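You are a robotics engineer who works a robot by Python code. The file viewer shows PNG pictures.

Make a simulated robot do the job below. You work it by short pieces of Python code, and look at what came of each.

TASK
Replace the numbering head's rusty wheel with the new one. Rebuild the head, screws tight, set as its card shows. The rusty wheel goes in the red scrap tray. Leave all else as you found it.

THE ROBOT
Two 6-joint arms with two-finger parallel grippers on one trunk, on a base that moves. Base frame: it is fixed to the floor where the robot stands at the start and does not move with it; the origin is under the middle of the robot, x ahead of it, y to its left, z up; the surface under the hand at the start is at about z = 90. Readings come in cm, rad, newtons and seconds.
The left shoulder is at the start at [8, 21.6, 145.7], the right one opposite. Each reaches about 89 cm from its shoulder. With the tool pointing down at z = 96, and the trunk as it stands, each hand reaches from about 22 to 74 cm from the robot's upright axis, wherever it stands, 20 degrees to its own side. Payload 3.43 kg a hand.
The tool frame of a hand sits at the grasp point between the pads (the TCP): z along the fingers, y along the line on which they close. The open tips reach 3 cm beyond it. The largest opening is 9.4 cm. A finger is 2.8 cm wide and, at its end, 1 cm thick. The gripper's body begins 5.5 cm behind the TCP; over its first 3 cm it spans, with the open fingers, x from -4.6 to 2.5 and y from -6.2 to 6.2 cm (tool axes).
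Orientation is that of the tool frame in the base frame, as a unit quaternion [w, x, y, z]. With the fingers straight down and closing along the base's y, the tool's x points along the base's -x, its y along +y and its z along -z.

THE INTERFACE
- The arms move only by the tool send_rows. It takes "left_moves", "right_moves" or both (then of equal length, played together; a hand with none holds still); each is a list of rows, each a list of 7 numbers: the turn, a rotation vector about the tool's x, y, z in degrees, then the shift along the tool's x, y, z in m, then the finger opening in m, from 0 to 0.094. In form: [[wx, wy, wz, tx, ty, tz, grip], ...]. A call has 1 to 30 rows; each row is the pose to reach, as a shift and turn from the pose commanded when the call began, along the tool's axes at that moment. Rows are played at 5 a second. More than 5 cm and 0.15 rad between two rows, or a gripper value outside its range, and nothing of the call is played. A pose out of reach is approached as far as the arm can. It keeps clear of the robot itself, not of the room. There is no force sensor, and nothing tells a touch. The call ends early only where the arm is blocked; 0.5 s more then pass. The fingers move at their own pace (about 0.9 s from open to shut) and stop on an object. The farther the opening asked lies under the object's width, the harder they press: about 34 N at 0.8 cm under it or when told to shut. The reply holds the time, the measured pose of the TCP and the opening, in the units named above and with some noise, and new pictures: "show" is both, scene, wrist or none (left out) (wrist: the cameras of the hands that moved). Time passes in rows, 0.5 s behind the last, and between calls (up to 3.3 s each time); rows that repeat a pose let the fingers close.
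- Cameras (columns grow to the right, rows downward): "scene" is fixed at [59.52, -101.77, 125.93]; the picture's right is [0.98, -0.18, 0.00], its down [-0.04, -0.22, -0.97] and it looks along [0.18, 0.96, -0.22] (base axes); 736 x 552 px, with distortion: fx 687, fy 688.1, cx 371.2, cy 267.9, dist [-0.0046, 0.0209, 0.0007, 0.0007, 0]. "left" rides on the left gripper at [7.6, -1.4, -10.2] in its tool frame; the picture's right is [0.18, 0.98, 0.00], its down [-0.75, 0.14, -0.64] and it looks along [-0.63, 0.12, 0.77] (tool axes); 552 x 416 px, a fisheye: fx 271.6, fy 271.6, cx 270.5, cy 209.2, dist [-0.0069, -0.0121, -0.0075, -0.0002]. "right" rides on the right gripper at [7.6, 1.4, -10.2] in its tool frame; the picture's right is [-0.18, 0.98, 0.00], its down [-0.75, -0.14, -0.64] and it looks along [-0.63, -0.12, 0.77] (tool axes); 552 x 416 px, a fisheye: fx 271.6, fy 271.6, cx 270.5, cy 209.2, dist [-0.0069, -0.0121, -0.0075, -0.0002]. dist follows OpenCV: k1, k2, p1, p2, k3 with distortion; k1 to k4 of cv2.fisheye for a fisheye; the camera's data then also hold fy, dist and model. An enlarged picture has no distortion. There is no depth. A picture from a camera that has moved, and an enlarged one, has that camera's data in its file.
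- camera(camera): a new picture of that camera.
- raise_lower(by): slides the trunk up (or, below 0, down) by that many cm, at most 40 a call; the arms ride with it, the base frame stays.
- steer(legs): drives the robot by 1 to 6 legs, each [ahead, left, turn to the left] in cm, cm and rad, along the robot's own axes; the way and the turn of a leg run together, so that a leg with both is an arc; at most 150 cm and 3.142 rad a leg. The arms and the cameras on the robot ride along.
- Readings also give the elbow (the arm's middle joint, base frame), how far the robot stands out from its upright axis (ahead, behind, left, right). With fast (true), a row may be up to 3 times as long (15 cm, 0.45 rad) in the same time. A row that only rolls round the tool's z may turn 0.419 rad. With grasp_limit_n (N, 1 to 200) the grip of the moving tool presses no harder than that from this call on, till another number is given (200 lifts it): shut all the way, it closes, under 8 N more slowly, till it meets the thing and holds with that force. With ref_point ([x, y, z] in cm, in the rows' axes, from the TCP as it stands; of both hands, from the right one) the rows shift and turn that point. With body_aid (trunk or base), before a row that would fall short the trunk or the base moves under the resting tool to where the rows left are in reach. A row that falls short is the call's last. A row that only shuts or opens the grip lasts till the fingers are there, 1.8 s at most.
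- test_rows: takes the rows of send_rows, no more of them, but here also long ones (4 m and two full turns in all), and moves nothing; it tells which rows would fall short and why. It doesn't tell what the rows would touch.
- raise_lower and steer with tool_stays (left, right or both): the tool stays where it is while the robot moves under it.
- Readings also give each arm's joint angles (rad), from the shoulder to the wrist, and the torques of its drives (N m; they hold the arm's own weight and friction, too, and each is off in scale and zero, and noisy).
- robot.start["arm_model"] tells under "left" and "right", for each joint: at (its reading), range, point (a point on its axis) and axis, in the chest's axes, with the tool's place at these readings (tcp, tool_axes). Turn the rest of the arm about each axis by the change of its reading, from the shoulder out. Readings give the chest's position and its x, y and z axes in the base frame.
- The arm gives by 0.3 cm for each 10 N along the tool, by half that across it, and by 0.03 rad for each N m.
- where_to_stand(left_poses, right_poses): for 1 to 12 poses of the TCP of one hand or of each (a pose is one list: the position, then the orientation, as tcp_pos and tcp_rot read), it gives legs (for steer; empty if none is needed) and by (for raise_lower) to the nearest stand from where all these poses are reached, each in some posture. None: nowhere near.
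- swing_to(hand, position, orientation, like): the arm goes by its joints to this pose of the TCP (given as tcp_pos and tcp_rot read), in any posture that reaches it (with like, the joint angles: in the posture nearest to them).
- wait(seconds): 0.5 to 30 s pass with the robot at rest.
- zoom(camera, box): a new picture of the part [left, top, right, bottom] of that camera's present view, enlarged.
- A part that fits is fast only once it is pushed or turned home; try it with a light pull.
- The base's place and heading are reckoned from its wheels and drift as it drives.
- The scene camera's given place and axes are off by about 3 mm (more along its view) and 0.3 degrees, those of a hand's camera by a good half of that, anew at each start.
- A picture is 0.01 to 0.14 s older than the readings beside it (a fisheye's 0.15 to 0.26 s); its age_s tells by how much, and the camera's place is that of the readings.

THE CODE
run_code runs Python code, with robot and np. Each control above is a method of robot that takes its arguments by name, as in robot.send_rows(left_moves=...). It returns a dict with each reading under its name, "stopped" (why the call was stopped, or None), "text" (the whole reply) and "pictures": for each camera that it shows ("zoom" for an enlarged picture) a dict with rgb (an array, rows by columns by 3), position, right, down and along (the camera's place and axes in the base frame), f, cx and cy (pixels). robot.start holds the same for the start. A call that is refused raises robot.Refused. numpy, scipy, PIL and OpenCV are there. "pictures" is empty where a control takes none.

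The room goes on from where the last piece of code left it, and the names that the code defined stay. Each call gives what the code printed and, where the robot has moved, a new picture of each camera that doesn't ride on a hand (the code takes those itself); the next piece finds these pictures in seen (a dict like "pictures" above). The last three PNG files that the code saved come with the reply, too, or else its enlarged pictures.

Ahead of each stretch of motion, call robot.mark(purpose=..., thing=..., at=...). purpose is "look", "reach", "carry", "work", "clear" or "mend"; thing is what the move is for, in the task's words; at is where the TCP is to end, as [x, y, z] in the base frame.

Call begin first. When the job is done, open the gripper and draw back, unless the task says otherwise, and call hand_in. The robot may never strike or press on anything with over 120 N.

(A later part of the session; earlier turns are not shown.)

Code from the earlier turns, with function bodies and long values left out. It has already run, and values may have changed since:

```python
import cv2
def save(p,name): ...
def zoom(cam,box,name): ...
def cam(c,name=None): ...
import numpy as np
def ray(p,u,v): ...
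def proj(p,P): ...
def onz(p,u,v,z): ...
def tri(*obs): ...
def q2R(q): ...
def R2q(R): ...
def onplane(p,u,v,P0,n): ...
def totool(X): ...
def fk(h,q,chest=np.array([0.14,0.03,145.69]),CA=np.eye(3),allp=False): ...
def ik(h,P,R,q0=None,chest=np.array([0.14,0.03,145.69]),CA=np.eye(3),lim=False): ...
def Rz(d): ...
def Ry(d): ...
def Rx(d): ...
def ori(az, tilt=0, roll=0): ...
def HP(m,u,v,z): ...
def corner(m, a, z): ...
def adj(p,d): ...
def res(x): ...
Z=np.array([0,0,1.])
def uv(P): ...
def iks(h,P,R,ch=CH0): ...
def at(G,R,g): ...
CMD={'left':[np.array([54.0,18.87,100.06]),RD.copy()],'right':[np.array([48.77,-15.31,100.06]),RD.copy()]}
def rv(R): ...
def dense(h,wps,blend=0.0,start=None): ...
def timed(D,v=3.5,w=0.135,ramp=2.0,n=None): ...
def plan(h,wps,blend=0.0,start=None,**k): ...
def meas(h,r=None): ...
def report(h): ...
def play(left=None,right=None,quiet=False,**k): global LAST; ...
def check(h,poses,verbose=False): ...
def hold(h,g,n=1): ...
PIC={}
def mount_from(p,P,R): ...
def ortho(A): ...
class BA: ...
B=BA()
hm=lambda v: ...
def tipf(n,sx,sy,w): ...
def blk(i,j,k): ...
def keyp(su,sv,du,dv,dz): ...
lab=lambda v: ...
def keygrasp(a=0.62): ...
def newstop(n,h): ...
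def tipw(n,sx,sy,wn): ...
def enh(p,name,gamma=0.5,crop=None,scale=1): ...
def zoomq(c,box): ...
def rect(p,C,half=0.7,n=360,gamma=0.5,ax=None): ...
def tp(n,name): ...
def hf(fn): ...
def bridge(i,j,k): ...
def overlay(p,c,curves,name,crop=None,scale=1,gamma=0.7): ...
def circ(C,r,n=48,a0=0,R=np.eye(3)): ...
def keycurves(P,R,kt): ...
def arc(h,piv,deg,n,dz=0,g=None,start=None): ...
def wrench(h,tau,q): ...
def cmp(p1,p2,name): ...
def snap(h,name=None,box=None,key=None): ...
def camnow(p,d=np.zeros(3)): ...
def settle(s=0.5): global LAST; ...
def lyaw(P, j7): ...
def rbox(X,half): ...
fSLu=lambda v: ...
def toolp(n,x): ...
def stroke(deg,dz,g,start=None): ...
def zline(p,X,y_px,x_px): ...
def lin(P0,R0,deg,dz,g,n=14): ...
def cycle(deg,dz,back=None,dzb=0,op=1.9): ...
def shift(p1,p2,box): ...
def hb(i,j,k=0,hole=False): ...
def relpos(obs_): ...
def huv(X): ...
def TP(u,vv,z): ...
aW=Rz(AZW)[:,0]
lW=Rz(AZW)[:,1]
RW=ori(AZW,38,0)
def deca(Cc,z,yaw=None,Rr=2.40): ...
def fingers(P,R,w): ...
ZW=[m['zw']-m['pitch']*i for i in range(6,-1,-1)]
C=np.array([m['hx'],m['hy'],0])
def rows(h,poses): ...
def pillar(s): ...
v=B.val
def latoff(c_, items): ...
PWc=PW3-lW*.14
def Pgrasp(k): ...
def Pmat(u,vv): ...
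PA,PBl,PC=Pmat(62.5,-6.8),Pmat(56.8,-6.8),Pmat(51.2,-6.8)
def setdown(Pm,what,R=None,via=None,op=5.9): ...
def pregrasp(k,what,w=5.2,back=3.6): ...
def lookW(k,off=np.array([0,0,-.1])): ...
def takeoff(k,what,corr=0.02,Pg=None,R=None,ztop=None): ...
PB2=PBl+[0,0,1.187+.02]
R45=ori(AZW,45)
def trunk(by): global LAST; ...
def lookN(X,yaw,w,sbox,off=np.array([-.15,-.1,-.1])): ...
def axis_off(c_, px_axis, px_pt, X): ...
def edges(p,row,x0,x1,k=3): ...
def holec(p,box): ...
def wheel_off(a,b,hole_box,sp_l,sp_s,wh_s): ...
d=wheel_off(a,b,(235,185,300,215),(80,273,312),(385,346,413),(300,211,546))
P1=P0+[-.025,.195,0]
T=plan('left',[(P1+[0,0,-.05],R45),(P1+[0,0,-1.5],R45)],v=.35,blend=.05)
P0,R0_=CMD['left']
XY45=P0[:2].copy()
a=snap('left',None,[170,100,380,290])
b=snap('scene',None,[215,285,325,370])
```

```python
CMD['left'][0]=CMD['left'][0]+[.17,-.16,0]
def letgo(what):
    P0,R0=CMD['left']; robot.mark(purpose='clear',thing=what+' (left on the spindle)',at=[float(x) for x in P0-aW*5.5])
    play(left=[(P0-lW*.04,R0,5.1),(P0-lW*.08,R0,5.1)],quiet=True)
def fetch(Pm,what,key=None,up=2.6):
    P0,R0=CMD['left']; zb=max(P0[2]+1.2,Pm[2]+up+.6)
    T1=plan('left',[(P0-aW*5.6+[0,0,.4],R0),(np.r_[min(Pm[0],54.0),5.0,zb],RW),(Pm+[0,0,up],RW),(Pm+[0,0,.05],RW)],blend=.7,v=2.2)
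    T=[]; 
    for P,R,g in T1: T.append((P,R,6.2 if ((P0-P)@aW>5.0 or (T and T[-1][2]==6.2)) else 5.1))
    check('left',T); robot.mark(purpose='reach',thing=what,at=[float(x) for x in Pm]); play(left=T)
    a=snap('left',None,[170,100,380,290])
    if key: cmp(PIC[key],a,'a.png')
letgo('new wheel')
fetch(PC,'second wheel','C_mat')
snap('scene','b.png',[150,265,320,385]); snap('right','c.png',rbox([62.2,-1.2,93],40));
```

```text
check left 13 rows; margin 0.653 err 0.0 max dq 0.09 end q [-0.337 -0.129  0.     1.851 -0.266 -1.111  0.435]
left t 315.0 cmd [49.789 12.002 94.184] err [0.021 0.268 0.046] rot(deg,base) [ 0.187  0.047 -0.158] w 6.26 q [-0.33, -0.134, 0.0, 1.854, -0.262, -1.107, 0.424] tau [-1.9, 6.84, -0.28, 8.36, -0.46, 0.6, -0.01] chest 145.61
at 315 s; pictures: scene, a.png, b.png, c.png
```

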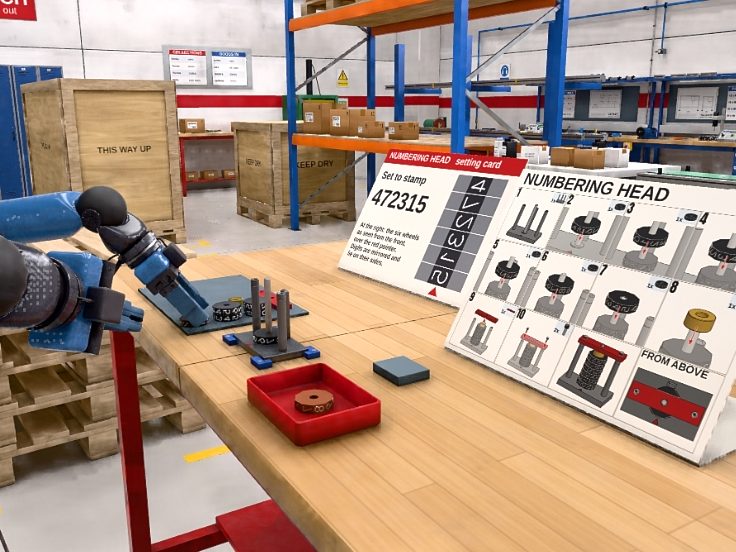

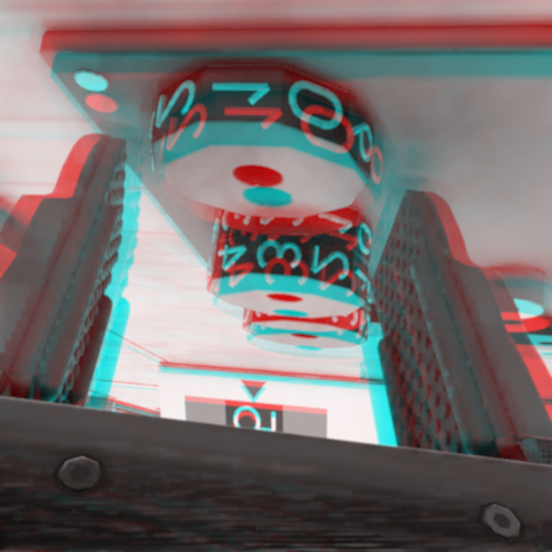

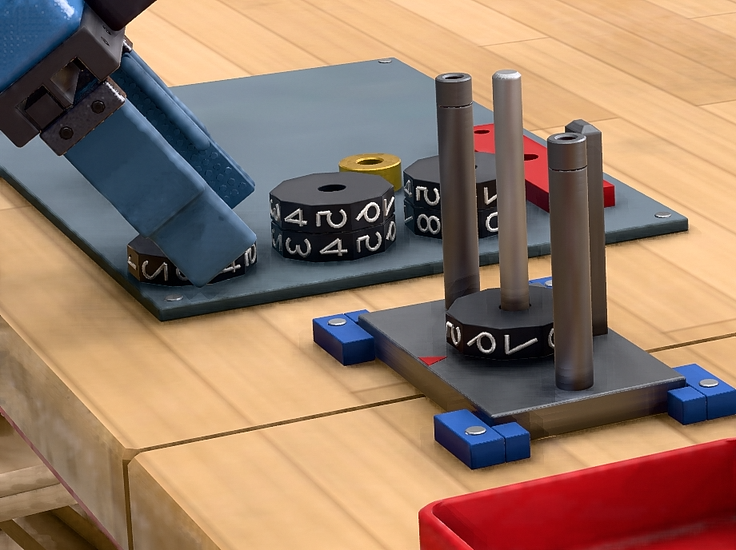

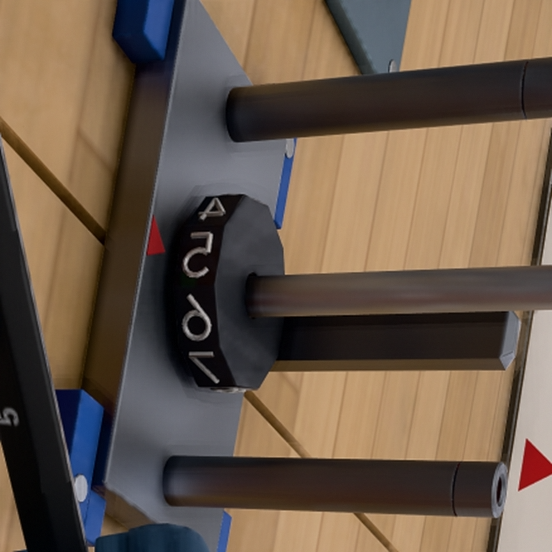

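```python
def bring(what,Pg,dz=0.0):
    play(left=[(Pg,RW,5.2),(Pg,RW,0.)])
    Pa=np.r_[PWc[:2]+[0,-.02],Pgrasp(0)[2]+(101.15+.45-ZW[0])+dz]
    T=plan('left',[(Pg+[0,0,4],RW),(np.r_[(Pg[0]+Pa[0])/2,9.5,Pa[2]+.6],RW),(Pa+[0,.3,.9],RW),(Pa,RW)],blend=.8,v=2.6)
    check('left',T); robot.mark(purpose='carry',thing=what+' onto the spindle',at=[float(x) for x in Pa]); play(left=T,quiet=True); settle(); report('left')
    a=snap('left','a.png',[170,100,380,290]); b=snap('scene','b.png',[230,245,302,299]); return a,b
a,b=bring('second wheel',PC+[0,-.15,0])
```

```text
left t 316.3 cmd [49.789 11.852 94.134] err [-0.049  0.168 -0.094] rot(deg,base) [ 0.153 -0.062 -0.05 ] w 4.66 q [-0.335, -0.133, 0.0, 1.848, -0.265, -1.105, 0.431] tau [-2.05, 8.27, -0.1, 7.72, -0.29, 0.63, -0.05] chest 145.6
check left 13 rows; margin 0.565 err 0.0 max dq 0.08 end q [-0.519  0.367  0.     1.575 -0.348 -1.374  0.542]
left t 319.9 cmd [ 61.719  -1.26  105.036] err [-0.069  0.18  -0.196] rot(deg,base) [ 0.041  0.043 -0.087] w 4.66 q [-0.517, 0.358, 0.0, 1.585, -0.344, -1.372, 0.536] tau [-0.99, 17.71, 0.41, 8.43, -0.59, 0.75, -0.17] chest 145.6
at 320 s; pictures: scene, a.png, b.png
```

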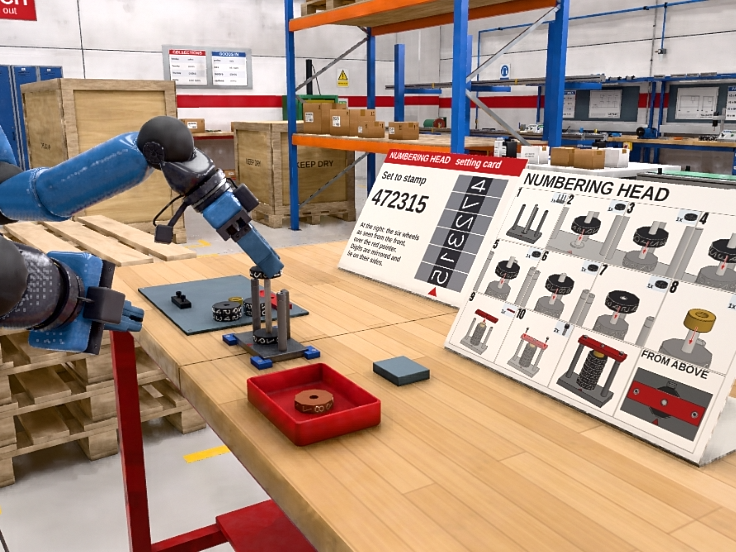

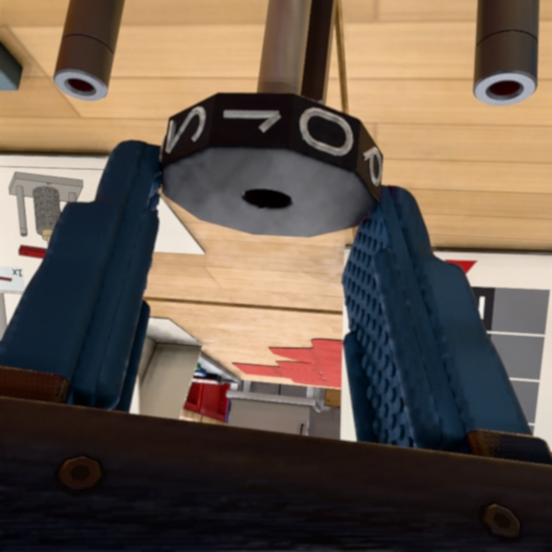

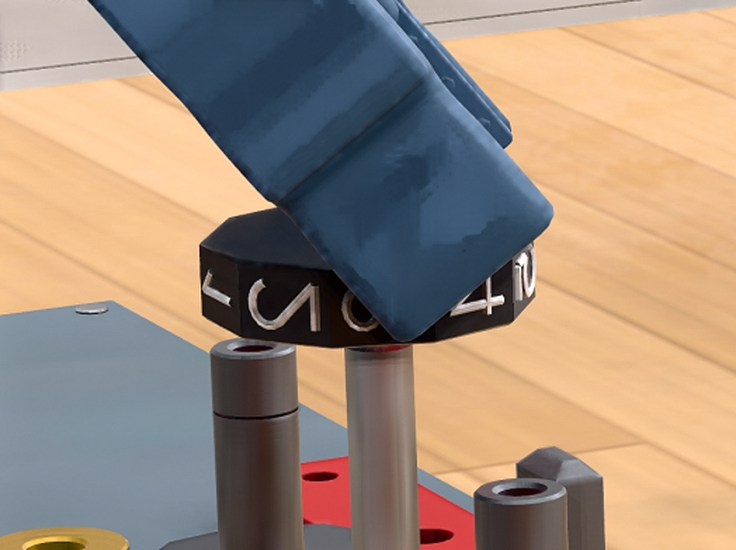

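```python
def wheel_off(a,b,hole_box,sp_l,sp_s,wh):
    P,R=CMD['left']; cl=B.camof(v,a,'x',(P+[0,0,-.12],R),'left'); cs=B.camof(v,b,'scene')
    h,s_=holec(a,hole_box); e1=edges(a,*sp_l); e2=edges(b,*sp_s); print(h,s_,np.round(e1,1),np.round(e2,1))
    X=np.r_[C[:2],102]
    n1,d1=axis_off(cl,(np.mean(e1),sp_l[0]),h,X); n2,d2=axis_off(cs,(np.mean(e2),sp_s[0]),wh,X)
    d=np.linalg.solve(np.array([n1,n2]),[d1,d2]); zt_=onplane(cl,*h,X,aW)[2]; print('offset',d,'top z',zt_); return d,zt_
def thread(d,k,dz=0.0):
    P0,R0=CMD['left']; P1=P0-np.r_[d,0]
    play(left=plan('left',[(P1+[0,0,-.05],R0),(P1+[0,0,-1.5],R0)],v=.35,blend=.05))
    e=meas('left')[0][2]-CMD['left'][0][2]
    if e>.22: raise RuntimeError('caught on top')
    zf=Pgrasp(k)[2]+.03+dz
    if P1[2]-4.5>zf+.5:
        play(left=plan('left',[(P1+[0,0,-4.0],R0)],v=.7),quiet=True)
        if meas('left')[0][2]-CMD['left'][0][2]>.22: report('left'); raise RuntimeError('caught on post')
    play(left=plan('left',[(np.r_[P1[:2],zf],R0)],v=.9))
    a=snap('left','a.png',[170,100,380,290]); b=snap('scene','b.png',[215,260,325,345])
d,zt_=wheel_off(a,b,(235,183,300,215),(75,261,304),(385,347,415),(368,275))
thread(d,1)
```

```text
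[266.722 198.478] [  7   6  50  20 763] [258.5 302.6] [345.2 413.7]
offset [-0.107  0.016] top z 102.72424599505634
left t 321.6 cmd [ 61.825  -1.275 103.536] err [-0.155  0.045 -0.176] rot(deg,base) [ 0.041  0.043 -0.087] w 4.66 q [-0.515, 0.351, 0.0, 1.545, -0.347, -1.33, 0.552] tau [-0.96, 17.99, -0.48, 8.07, -0.57, 0.87, -0.07] chest 145.6
left t 324.9 cmd [61.825 -1.275 96.188] err [-0.165  0.085 -0.248] rot(deg,base) [-0.064 -0.068 -0.125] w 4.66 q [-0.517, 0.33, 0.0, 1.346, -0.375, -1.122, 0.635] tau [-1.35, 17.85, -0.03, 8.16, -0.48, 0.76, -0.1] chest 145.6
at 325 s; pictures: scene, a.png, b.png
```

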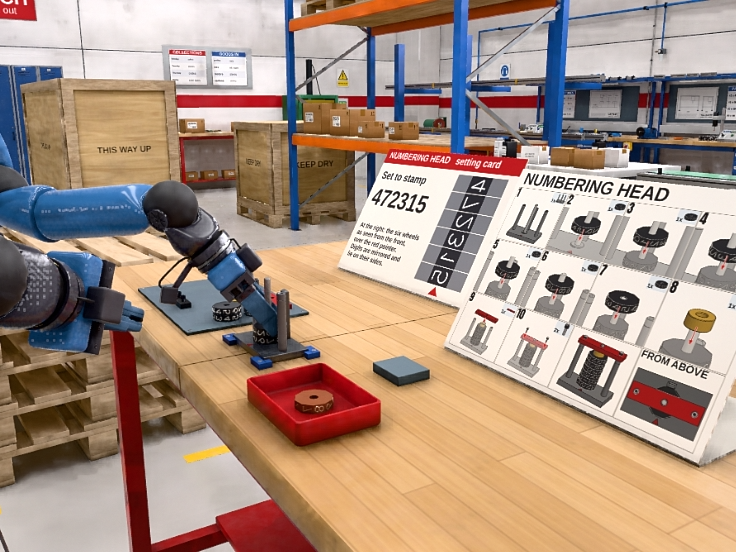

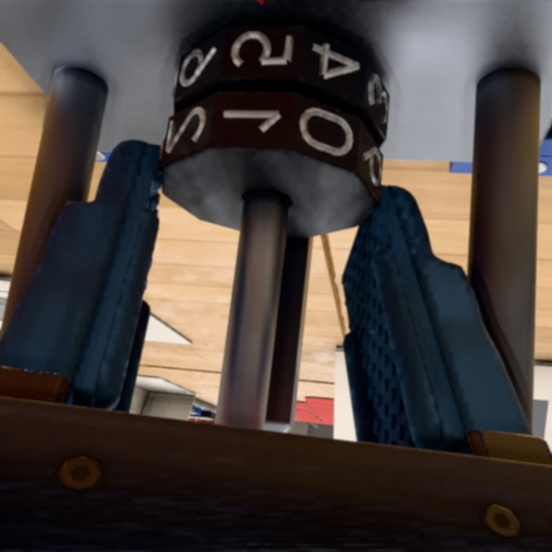

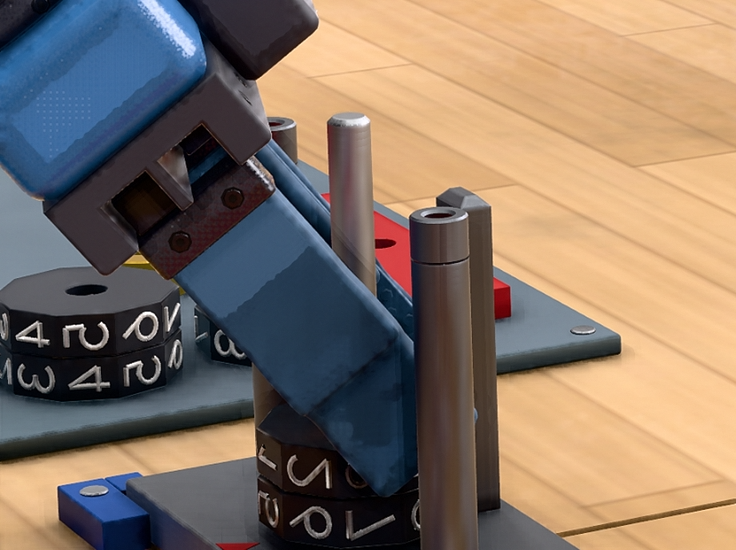

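```python
OFS=np.array([.05,-.14,0])
letgo('second wheel')
fetch(PB2+OFS-[0,0,.02],'third wheel')
snap('scene','c.png',[150,265,320,385])
a,b=bring('third wheel',PB2+OFS-[0,0,.02])
```

```text
check left 13 rows; margin 0.742 err 0.0 max dq 0.08 end q [-0.238 -0.003  0.     1.757 -0.199 -1.12   0.321]
left t 328.8 cmd [55.062 13.881 95.371] err [-0.042  0.139 -0.091] rot(deg,base) [-0.034  0.187 -0.234] w 6.27 q [-0.23, -0.007, 0.0, 1.759, -0.19, -1.117, 0.309] tau [-1.69, 9.76, 0.37, 7.79, -0.43, 0.71, -0.07] chest 145.6
left t 330.4 cmd [55.062 13.881 95.321] err [-0.052  0.129 -0.021] rot(deg,base) [-0.034  0.187 -0.234] w 4.64 q [-0.232, -0.007, 0.0, 1.758, -0.192, -1.115, 0.311] tau [-1.42, 9.65, 0.12, 7.43, -0.24, 0.69, -0.07] chest 145.6
check left 12 rows; margin 0.586 err 0.0 max dq 0.07 end q [-0.519  0.367  0.     1.575 -0.348 -1.374  0.542]
left t 333.7 cmd [ 61.719  -1.26  105.036] err [-0.159  0.13  -0.086] rot(deg,base) [-0.034  0.187 -0.234] w 4.64 q [-0.517, 0.358, 0.0, 1.587, -0.344, -1.375, 0.536] tau [-1.25, 17.27, 0.05, 7.96, -0.64, 0.75, -0.2] chest 145.6
at 334 s; pictures: scene, c.png, a.png, b.png
```

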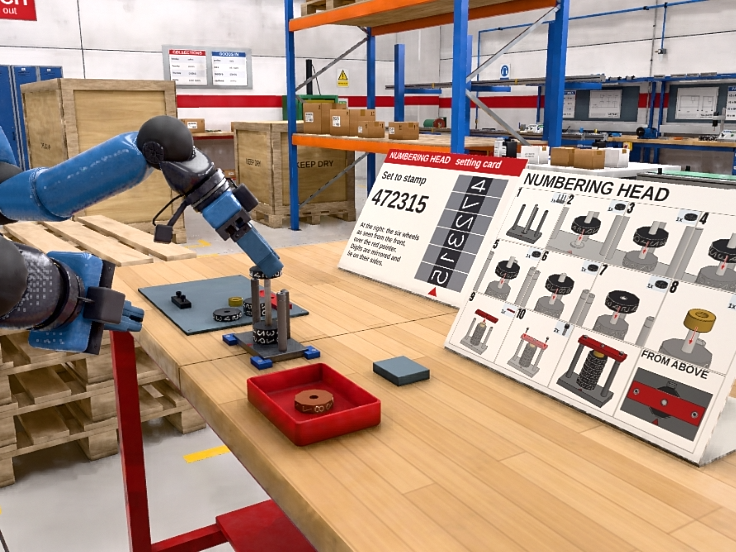

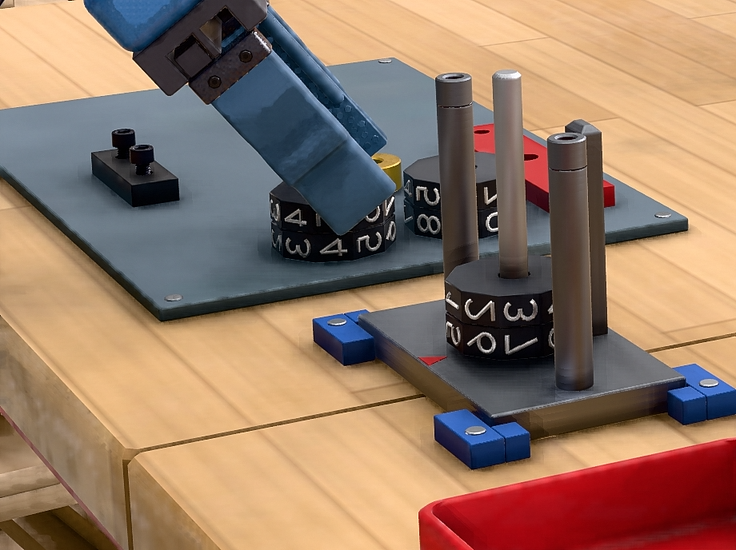

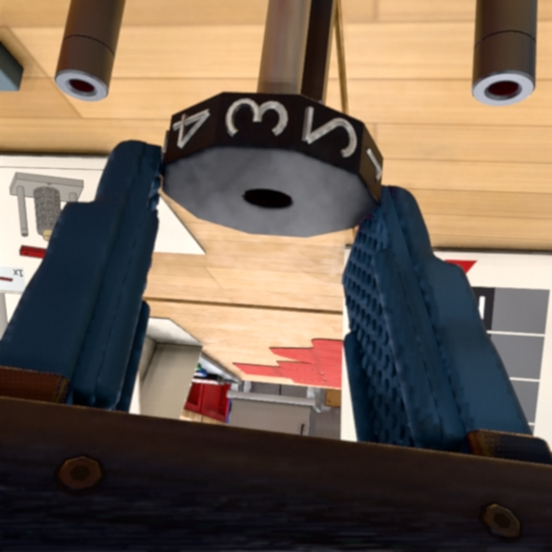

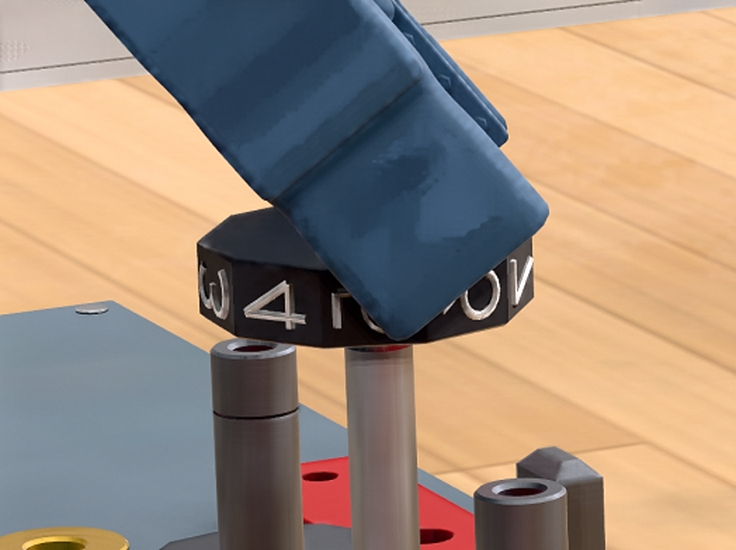

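```python
d,zt_=wheel_off(a,b,(235,183,300,215),(75,261,304),(385,347,415),(365.5,275))
thread(d,2)
```

```text
[267.203 198.378] [  8   6  49  20 768] [258.5 302.2] [345.3 413.8]
offset [-0.144  0.024] top z 102.72005829207433
left t 335.4 cmd [ 61.863  -1.284 103.536] err [-0.163  0.134 -0.086] rot(deg,base) [-0.034  0.187 -0.234] w 4.64 q [-0.515, 0.353, 0.0, 1.545, -0.347, -1.332, 0.55] tau [-1.81, 17.04, 0.14, 8.95, -0.61, 0.91, -0.06] chest 145.6
left t 338.4 cmd [61.863 -1.284 97.375] err [-0.153  0.134 -0.055] rot(deg,base) [ 0.146  0.192 -0.051] w 4.64 q [-0.517, 0.333, 0.0, 1.382, -0.37, -1.161, 0.62] tau [-3.28, 17.94, -0.4, 8.5, -0.13, 1.06, 0.04] chest 145.6
at 338 s; pictures: scene, a.png, b.png
```

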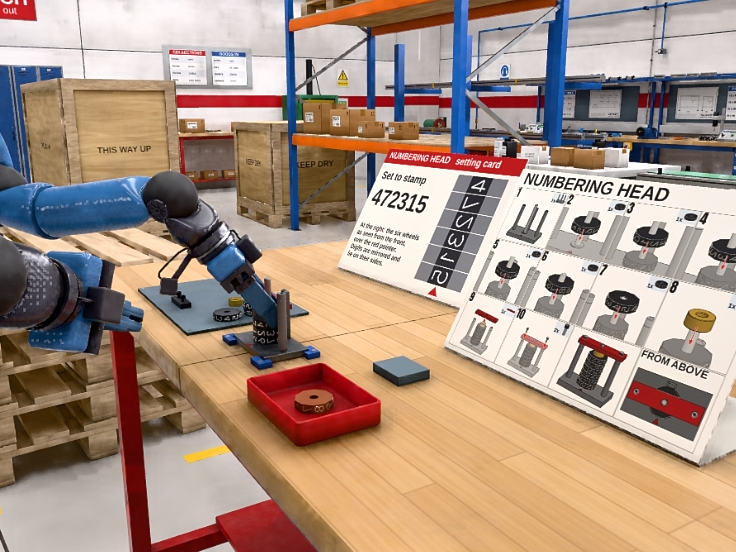

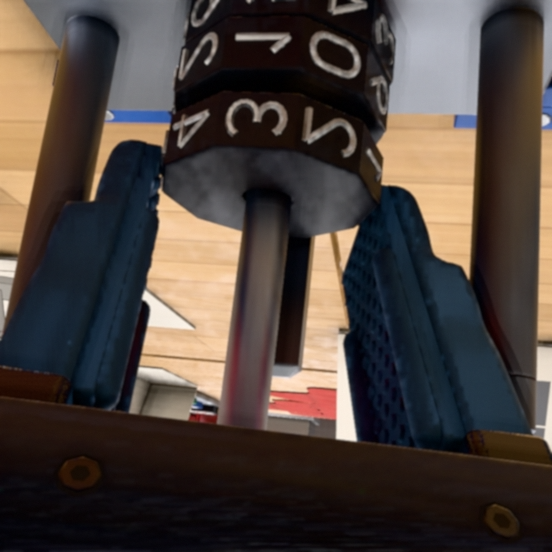

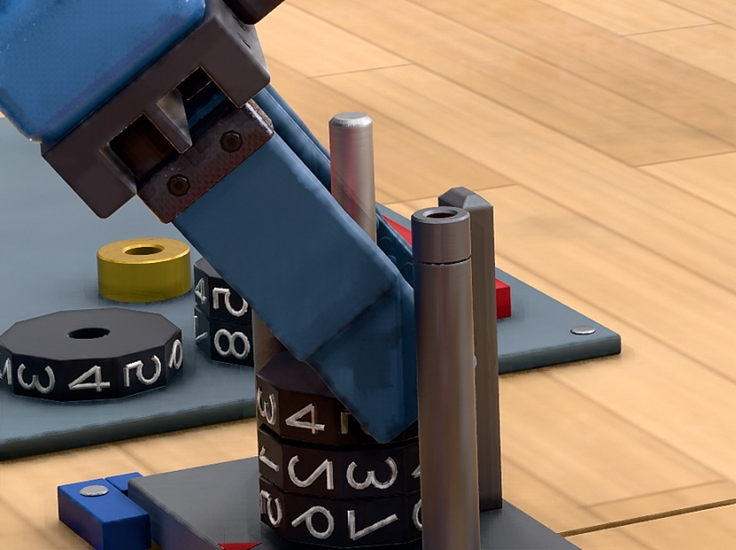

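```python
letgo('third wheel')
fetch(PBl+OFS,'fourth wheel')
snap('scene','c.png',[150,265,320,385])
PWc=PWc+[.12,0,0]
a,b=bring('fourth wheel',PBl+OFS)
```

```text
check left 13 rows; margin 0.741 err 0.0 max dq 0.08 end q [-0.238 -0.005  0.     1.722 -0.203 -1.084  0.329]
left t 342.7 cmd [55.062 13.881 94.184] err [ 0.038 -0.001 -0.124] rot(deg,base) [ 0.079  0.044 -0.195] w 6.18 q [-0.234, -0.003, 0.0, 1.717, -0.199, -1.08, 0.321] tau [-1.41, 9.9, 0.35, 7.81, -0.4, 0.64, -0.01] chest 145.6
left t 344.1 cmd [55.062 13.881 94.134] err [-0.002  0.019 -0.084] rot(deg,base) [ 0.075  0.19  -0.197] w 4.65 q [-0.234, -0.005, 0.0, 1.719, -0.199, -1.084, 0.321] tau [-1.34, 11.49, 0.18, 8.19, -0.36, 0.9, -0.11] chest 145.6
check left 12 rows; margin 0.587 err 0.0 max dq 0.07 end q [-0.518  0.37   0.     1.571 -0.347 -1.372  0.542]
left t 347.5 cmd [ 61.839  -1.26  105.036] err [-0.069  0.12  -0.056] rot(deg,base) [ 0.075  0.19  -0.197] w 4.65 q [-0.517, 0.365, 0.0, 1.578, -0.344, -1.377, 0.534] tau [-1.61, 17.32, -0.36, 8.28, -0.66, 0.73, -0.03] chest 145.6
at 347 s; pictures: scene, c.png, a.png, b.png
```

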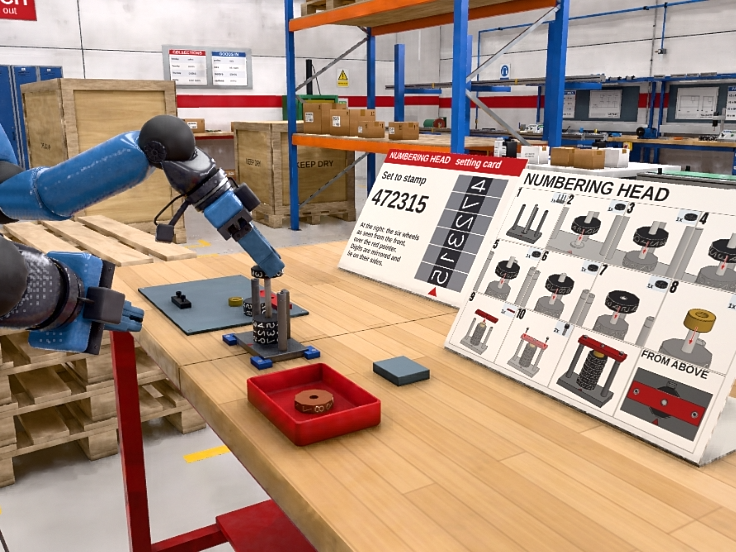

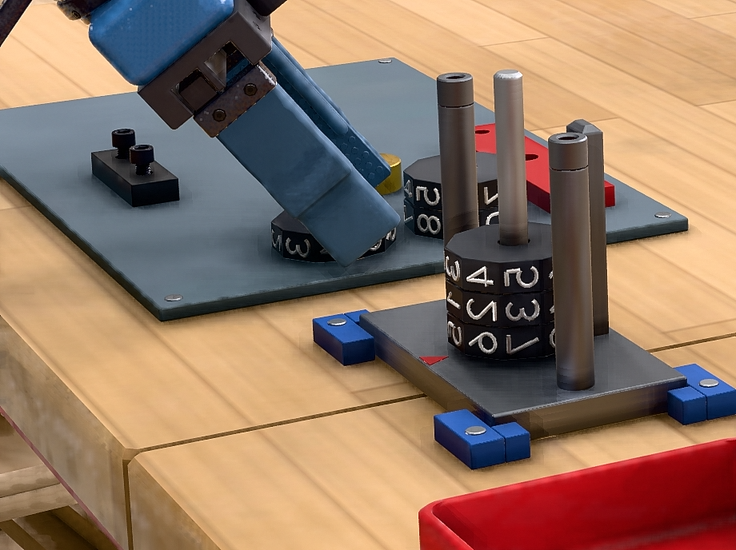

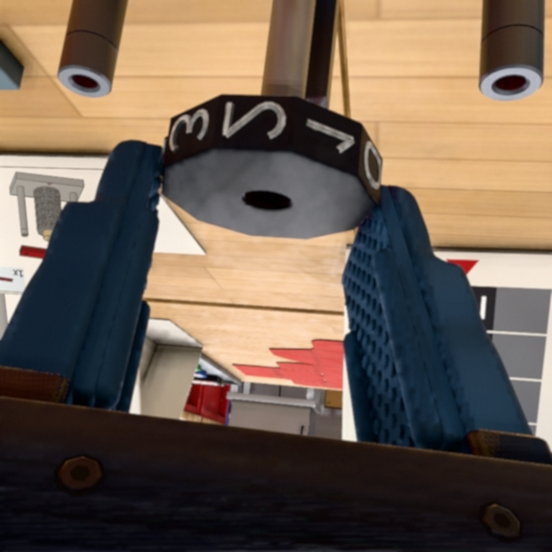

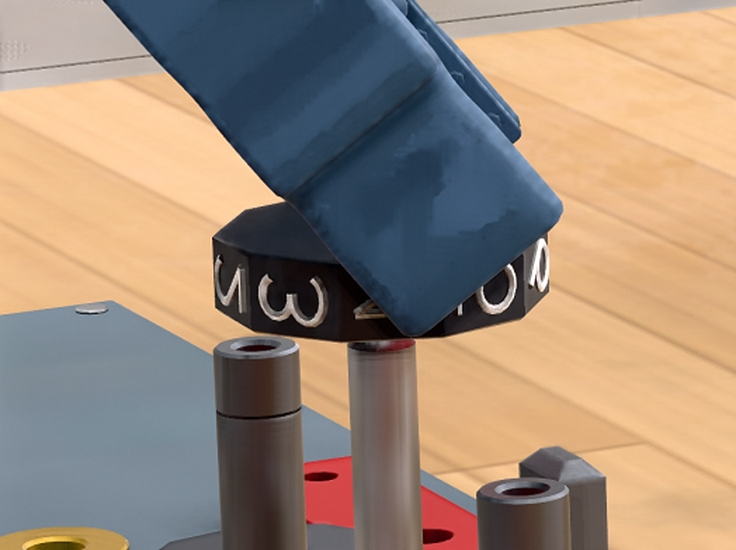

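```python
d,zt_=wheel_off(a,b,(235,185,300,217),(75,264,307),(385,349,418),(380.5,270))
d=d*np.array([1,1])+[.02,0]
thread(d,3)
```

```text
[266.572 200.215] [  8   6  48  20 752] [262.9 307.1] [348.2 416.6]
offset [ 0.032 -0.062] top z 102.81561000529129
left t 349.0 cmd [ 61.787  -1.198 103.536] err [-0.137  0.168 -0.096] rot(deg,base) [-0.034  0.187 -0.234] w 4.65 q [-0.513, 0.354, 0.0, 1.545, -0.344, -1.333, 0.548] tau [0.06, 17.12, -0.4, 8.1, -0.89, 0.85, -0.09] chest 145.6
left t 351.7 cmd [61.787 -1.198 98.562] err [-0.067  0.078 -0.022] rot(deg,base) [-0.037  0.295 -0.233] w 4.65 q [-0.513, 0.333, 0.0, 1.419, -0.36, -1.197, 0.6] tau [0.14, 17.27, 0.12, 7.97, -0.87, 0.88, -0.18] chest 145.6
at 352 s; pictures: scene, a.png, b.png
```

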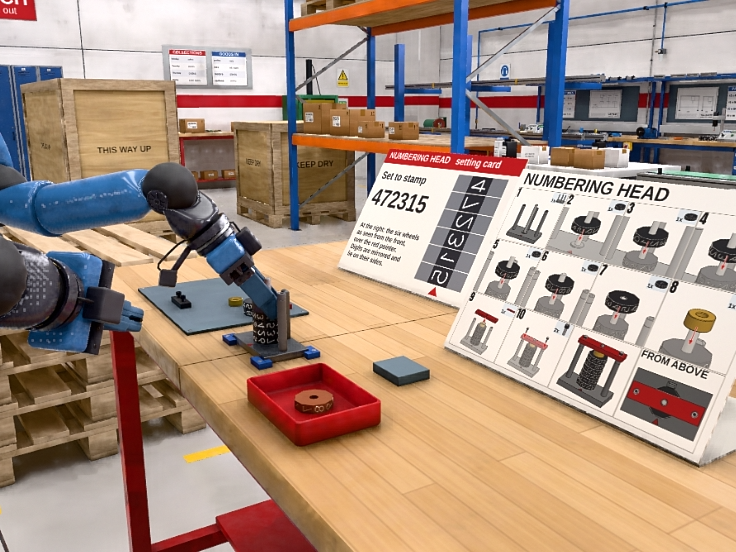

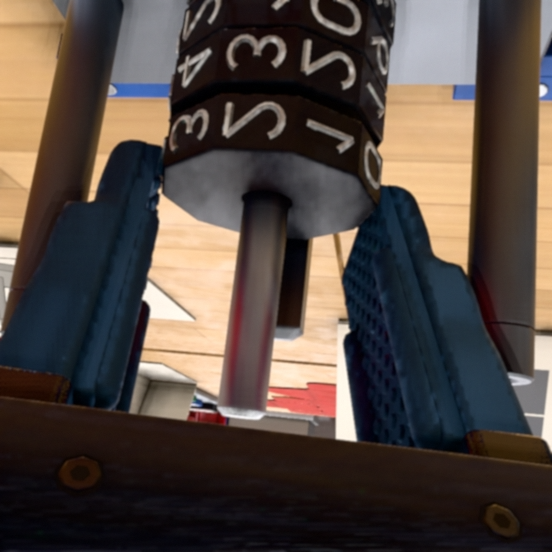

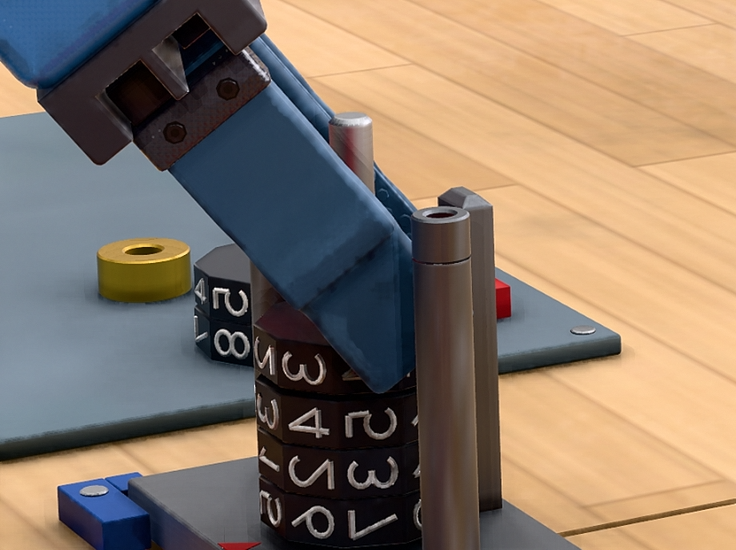

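```python
letgo('fourth wheel')
PWc0=PWc-[.12,0,0]
WH38=RW.T@(np.r_[C[:2],ZW[3]]-(Pgrasp(3)-[.12,0,0])); print(WH38)
def turned(Pm,deg):
    X=Pm+RW@WH38; R=Rz(deg)@RW; return X-R@WH38,R
P6,R6=turned(PA+OFS+[.05,0,1.187],-2)
P0,R0_=CMD['left']
T1=plan('left',[(P0-aW*5.6+[0,0,.4],R0_),([56,6,99],RW),(P6+[0,0,2.6],R6),(P6+[0,0,.03],R6)],blend=.7,v=2.2)
T=[]
for P,R,g in T1: T.append((P,R,6.2 if ((P0-P)@aW>5.0 or (T and T[-1][2]==6.2)) else 5.1))
check('left',T); robot.mark(purpose='reach',thing='top wheel',at=[float(x) for x in P6]); play(left=T)
snap('scene','c.png',[150,265,320,385])
play(left=[(P6,R6,5.2),(P6,R6,0.)])
PB6=PBl+OFS
robot.mark(purpose='carry',thing='top wheel aside on the mat',at=[float(x) for x in PB6])
T=plan('left',[(P6+[0,0,1.0],R6),(PB6+[0.8,.3,2.2],RW),(PB6+[0,0,.6],RW)],blend=.4,v=1.6); T+=plan('left',[(PB6+[0,0,.03],RW)],start=T[-1],v=.35)
play(left=T)
snap('left','a.png',[170,100,380,290]); snap('scene','b.png',[150,265,320,385]);
```

```text
[1.781 0.091 2.969]
check left 14 rows; margin 0.728 err 0.0 max dq 0.07 end q [-0.146  0.129  0.     1.6   -0.116 -1.075  0.187]
left t 355.8 cmd [60.425 15.95  95.351] err [-0.045  0.25  -0.041] rot(deg,base) [ 0.065 -0.066 -0.262] w 6.22 q [-0.14, 0.126, 0.0, 1.602, -0.11, -1.073, 0.175] tau [-1.98, 12.83, -0.41, 7.97, -0.43, 0.71, -0.13] chest 145.6
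left t 357.5 cmd [60.425 15.95  95.321] err [-0.045  0.13  -0.161] rot(deg,base) [ 0.242  0.082 -0.079] w 4.7 q [-0.143, 0.126, 0.0, 1.602, -0.113, -1.075, 0.178] tau [-1.17, 13.99, -0.14, 8.02, -0.27, 0.94, -0.25] chest 145.6
left t 359.8 cmd [55.062 13.881 94.164] err [-0.072  0.209 -0.064] rot(deg,base) [ 0.041  0.043 -0.087] w 4.7 q [-0.236, -0.009, 0.0, 1.723, -0.201, -1.082, 0.325] tau [-1.06, 11.0, -0.03, 7.28, -0.34, 0.8, -0.14] chest 145.6
at 360 s; pictures: scene, c.png, a.png, b.png
```

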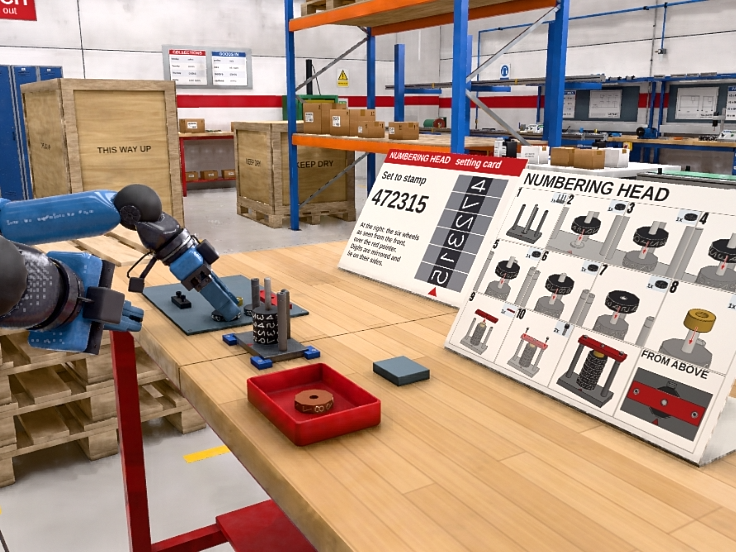

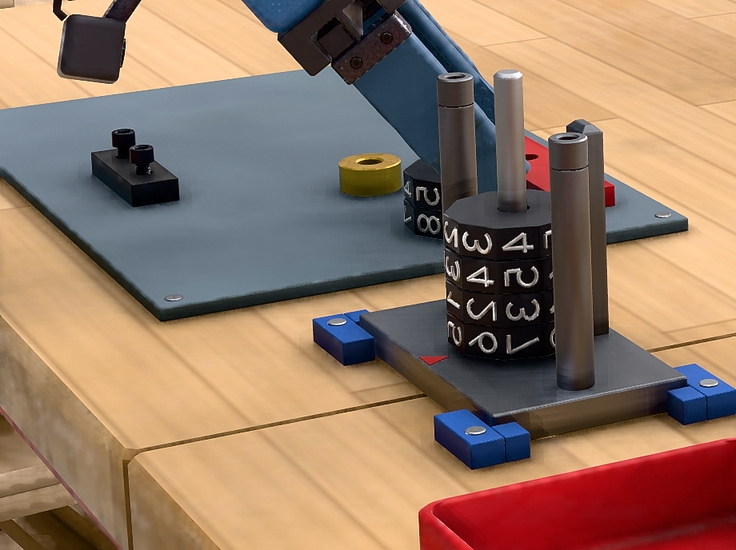

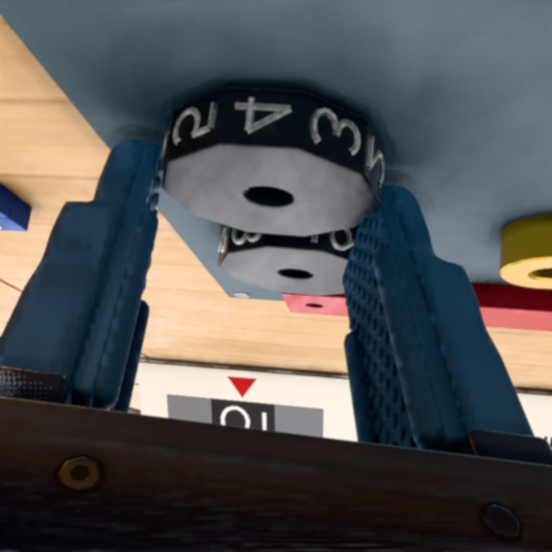

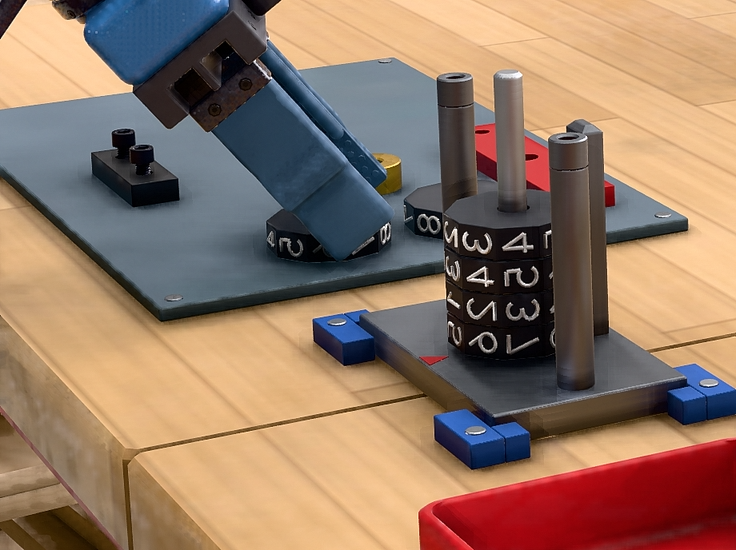

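```python
play(left=hold('left',6.2),quiet=True)
P5,R5=turned(PA+OFS+[.05,-.05,0],-5)
T=plan('left',[(PB6+[0,0,1.8],RW),(P5+[-.5,0,2.0],R5),(P5+[0,0,.03],R5)],blend=.5,v=1.8)
robot.mark(purpose='reach',thing='fifth wheel',at=[float(x) for x in P5]); play(left=T)
def bring(what,Pg,Rg):
    play(left=[(Pg,Rg,5.2),(Pg,Rg,0.)])
    Pa=np.r_[PWc[:2]+[0,-.02],Pgrasp(0)[2]+(101.15+.45-ZW[0])]
    T=plan('left',[(Pg+[0,0,4],Rg),(np.r_[(Pg[0]+Pa[0])/2,10.5,Pa[2]+.6],RW),(Pa+[0,.3,.9],RW),(Pa,RW)],blend=.8,v=2.6)
    check('left',T); robot.mark(purpose='carry',thing=what+' onto the spindle',at=[float(x) for x in Pa]); play(left=T,quiet=True); settle(); report('left')
    a=snap('left','a.png',[170,100,380,290]); b=snap('scene','b.png',[230,245,302,299]); return a,b
a,b=bring('fifth wheel',P5,R5)
```

```text
left t 362.5 cmd [60.421 15.923 94.164] err [-0.041  0.247 -0.284] rot(deg,base) [0.2   0.185 0.239] w 6.2 q [-0.127, 0.122, 0.0, 1.567, -0.072, -1.031, 0.112] tau [-0.92, 12.31, -0.11, 7.8, -0.15, 0.71, -0.07] chest 145.6
left t 363.8 cmd [60.421 15.923 94.134] err [-0.081  0.137 -0.124] rot(deg,base) [0.2   0.185 0.239] w 4.66 q [-0.129, 0.124, 0.0, 1.564, -0.073, -1.031, 0.115] tau [-1.18, 12.73, -0.08, 7.8, -0.18, 0.8, -0.1] chest 145.6
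check left 12 rows; margin 0.609 err 0.0 max dq 0.07 end q [-0.518  0.37   0.     1.571 -0.347 -1.372  0.542]
left t 367.0 cmd [ 61.839  -1.26  105.036] err [-0.099  0.14  -0.176] rot(deg,base) [ 0.224  0.048 -0.266] w 4.66 q [-0.517, 0.363, 0.0, 1.576, -0.346, -1.37, 0.534] tau [-1.52, 17.61, 0.03, 8.19, -0.66, 0.8, -0.14] chest 145.6
at 367 s; pictures: scene, a.png, b.png
```

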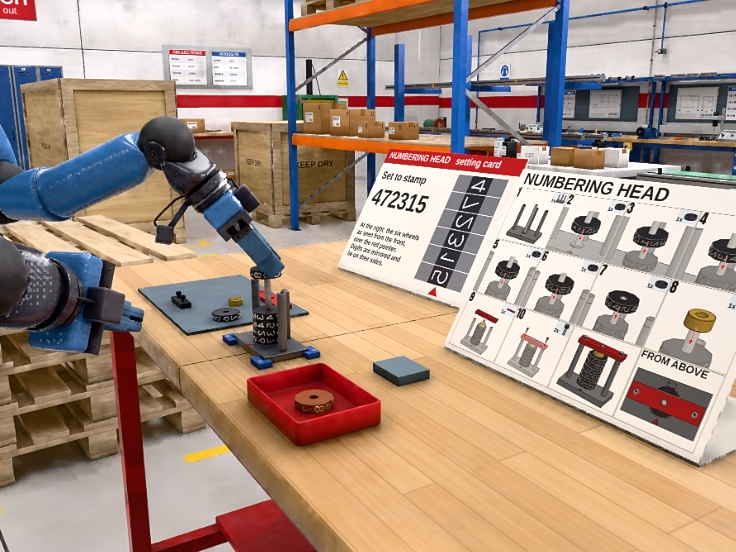

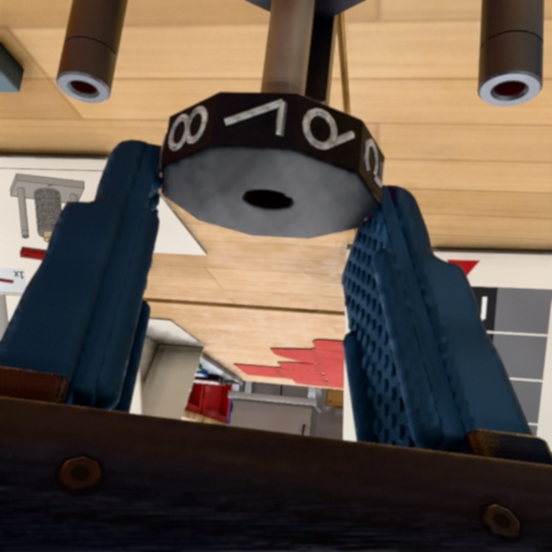

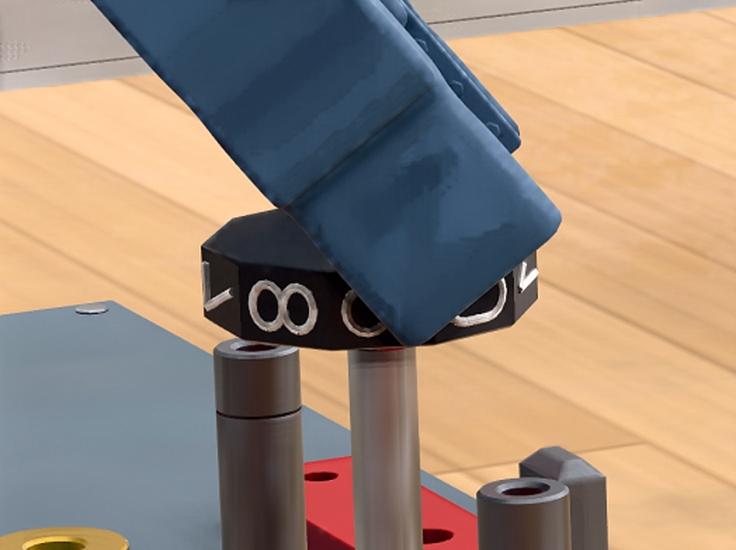

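```python
d,zt_=wheel_off(a,b,(235,183,300,215),(75,264,307),(385,349,418),(370,277))
thread(d*np.array([.85,.6]),4)
```

```text
[267.208 199.192] [  8   7  50  20 765] [262.2 306.5] [348.3 416.7]
offset [-0.125 -0.063] top z 102.78988685629496
left t 368.7 cmd [ 61.945  -1.222 103.536] err [-0.085  0.132 -0.186] rot(deg,base) [ 0.224  0.048 -0.266] w 4.66 q [-0.515, 0.356, 0.0, 1.539, -0.347, -1.33, 0.546] tau [-1.23, 17.92, 0.04, 7.84, -0.63, 0.86, -0.1] chest 145.6
left t 371.1 cmd [61.945 -1.222 99.75 ] err [-0.005  0.152 -0.13 ] rot(deg,base) [0.221 0.048 0.096] w 4.66 q [-0.515, 0.34, 0.0, 1.443, -0.365, -1.229, 0.597] tau [-0.82, 17.25, -0.11, 8.06, -0.74, 0.84, -0.04] chest 145.6
at 371 s; pictures: scene, a.png, b.png
```

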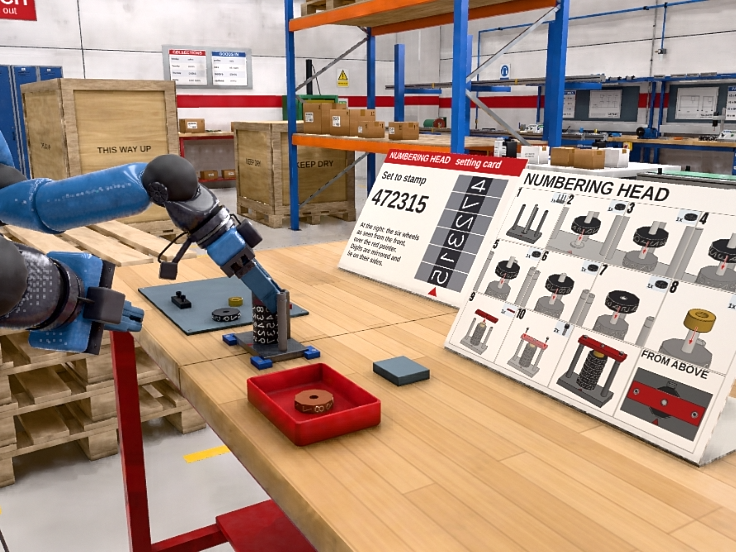

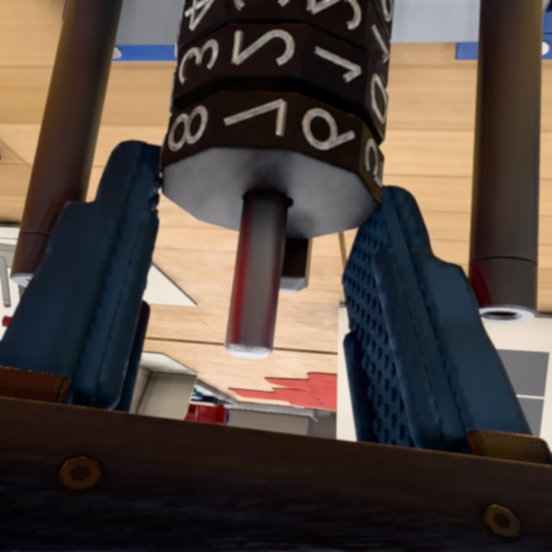

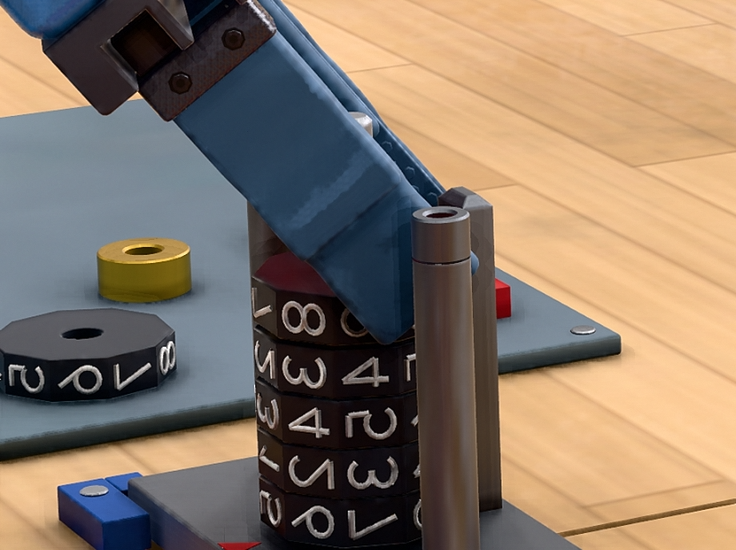

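```python
letgo('fifth wheel')
P6,R6=turned(PB6+[-.05,-.05,0],-2.5)
P0,R0_=CMD['left']
T1=plan('left',[(P0-aW*5.6+[0,0,.2],R0_),([54,6,98.5],RW),(P6+[0,0,2.6],R6),(P6+[0,0,.03],R6)],blend=.7,v=2.2)
T=[]
for P,R,g in T1: T.append((P,R,6.2 if ((P0-P)@aW>5.0 or (T and T[-1][2]==6.2)) else 5.1))
check('left',T); robot.mark(purpose='reach',thing='top wheel',at=[float(x) for x in P6]); play(left=T)
snap('scene','c.png',[150,265,320,385])
a,b=bring('top wheel',P6,R6)
```

```text
check left 13 rows; margin 0.704 err 0.0 max dq 0.07 end q [-0.224 -0.01   0.     1.727 -0.164 -1.073  0.266]
left t 375.2 cmd [55.008 13.849 94.164] err [ 0.042  0.131 -0.224] rot(deg,base) [ 0.029  0.296 -0.016] w 6.25 q [-0.22, -0.01, 0.0, 1.726, -0.161, -1.073, 0.26] tau [-1.73, 10.28, -0.22, 7.47, -0.46, 0.67, -0.02] chest 145.6
left t 376.7 cmd [55.008 13.849 94.134] err [-0.118  0.191 -0.184] rot(deg,base) [-0.008  0.079  0.092] w 4.66 q [-0.222, -0.014, 0.0, 1.728, -0.162, -1.07, 0.264] tau [-1.65, 10.94, -0.15, 7.96, -0.39, 0.99, -0.18] chest 145.6
check left 12 rows; margin 0.588 err 0.0 max dq 0.07 end q [-0.518  0.37   0.     1.571 -0.347 -1.372  0.542]
left t 380.1 cmd [ 61.839  -1.26  105.036] err [ 0.011  0.27  -0.116] rot(deg,base) [ 0.037  0.189 -0.089] w 4.66 q [-0.513, 0.363, 0.0, 1.58, -0.342, -1.37, 0.532] tau [-1.72, 17.96, -0.58, 8.3, -0.62, 0.78, -0.04] chest 145.6
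at 380 s; pictures: scene, c.png, a.png, b.png
```

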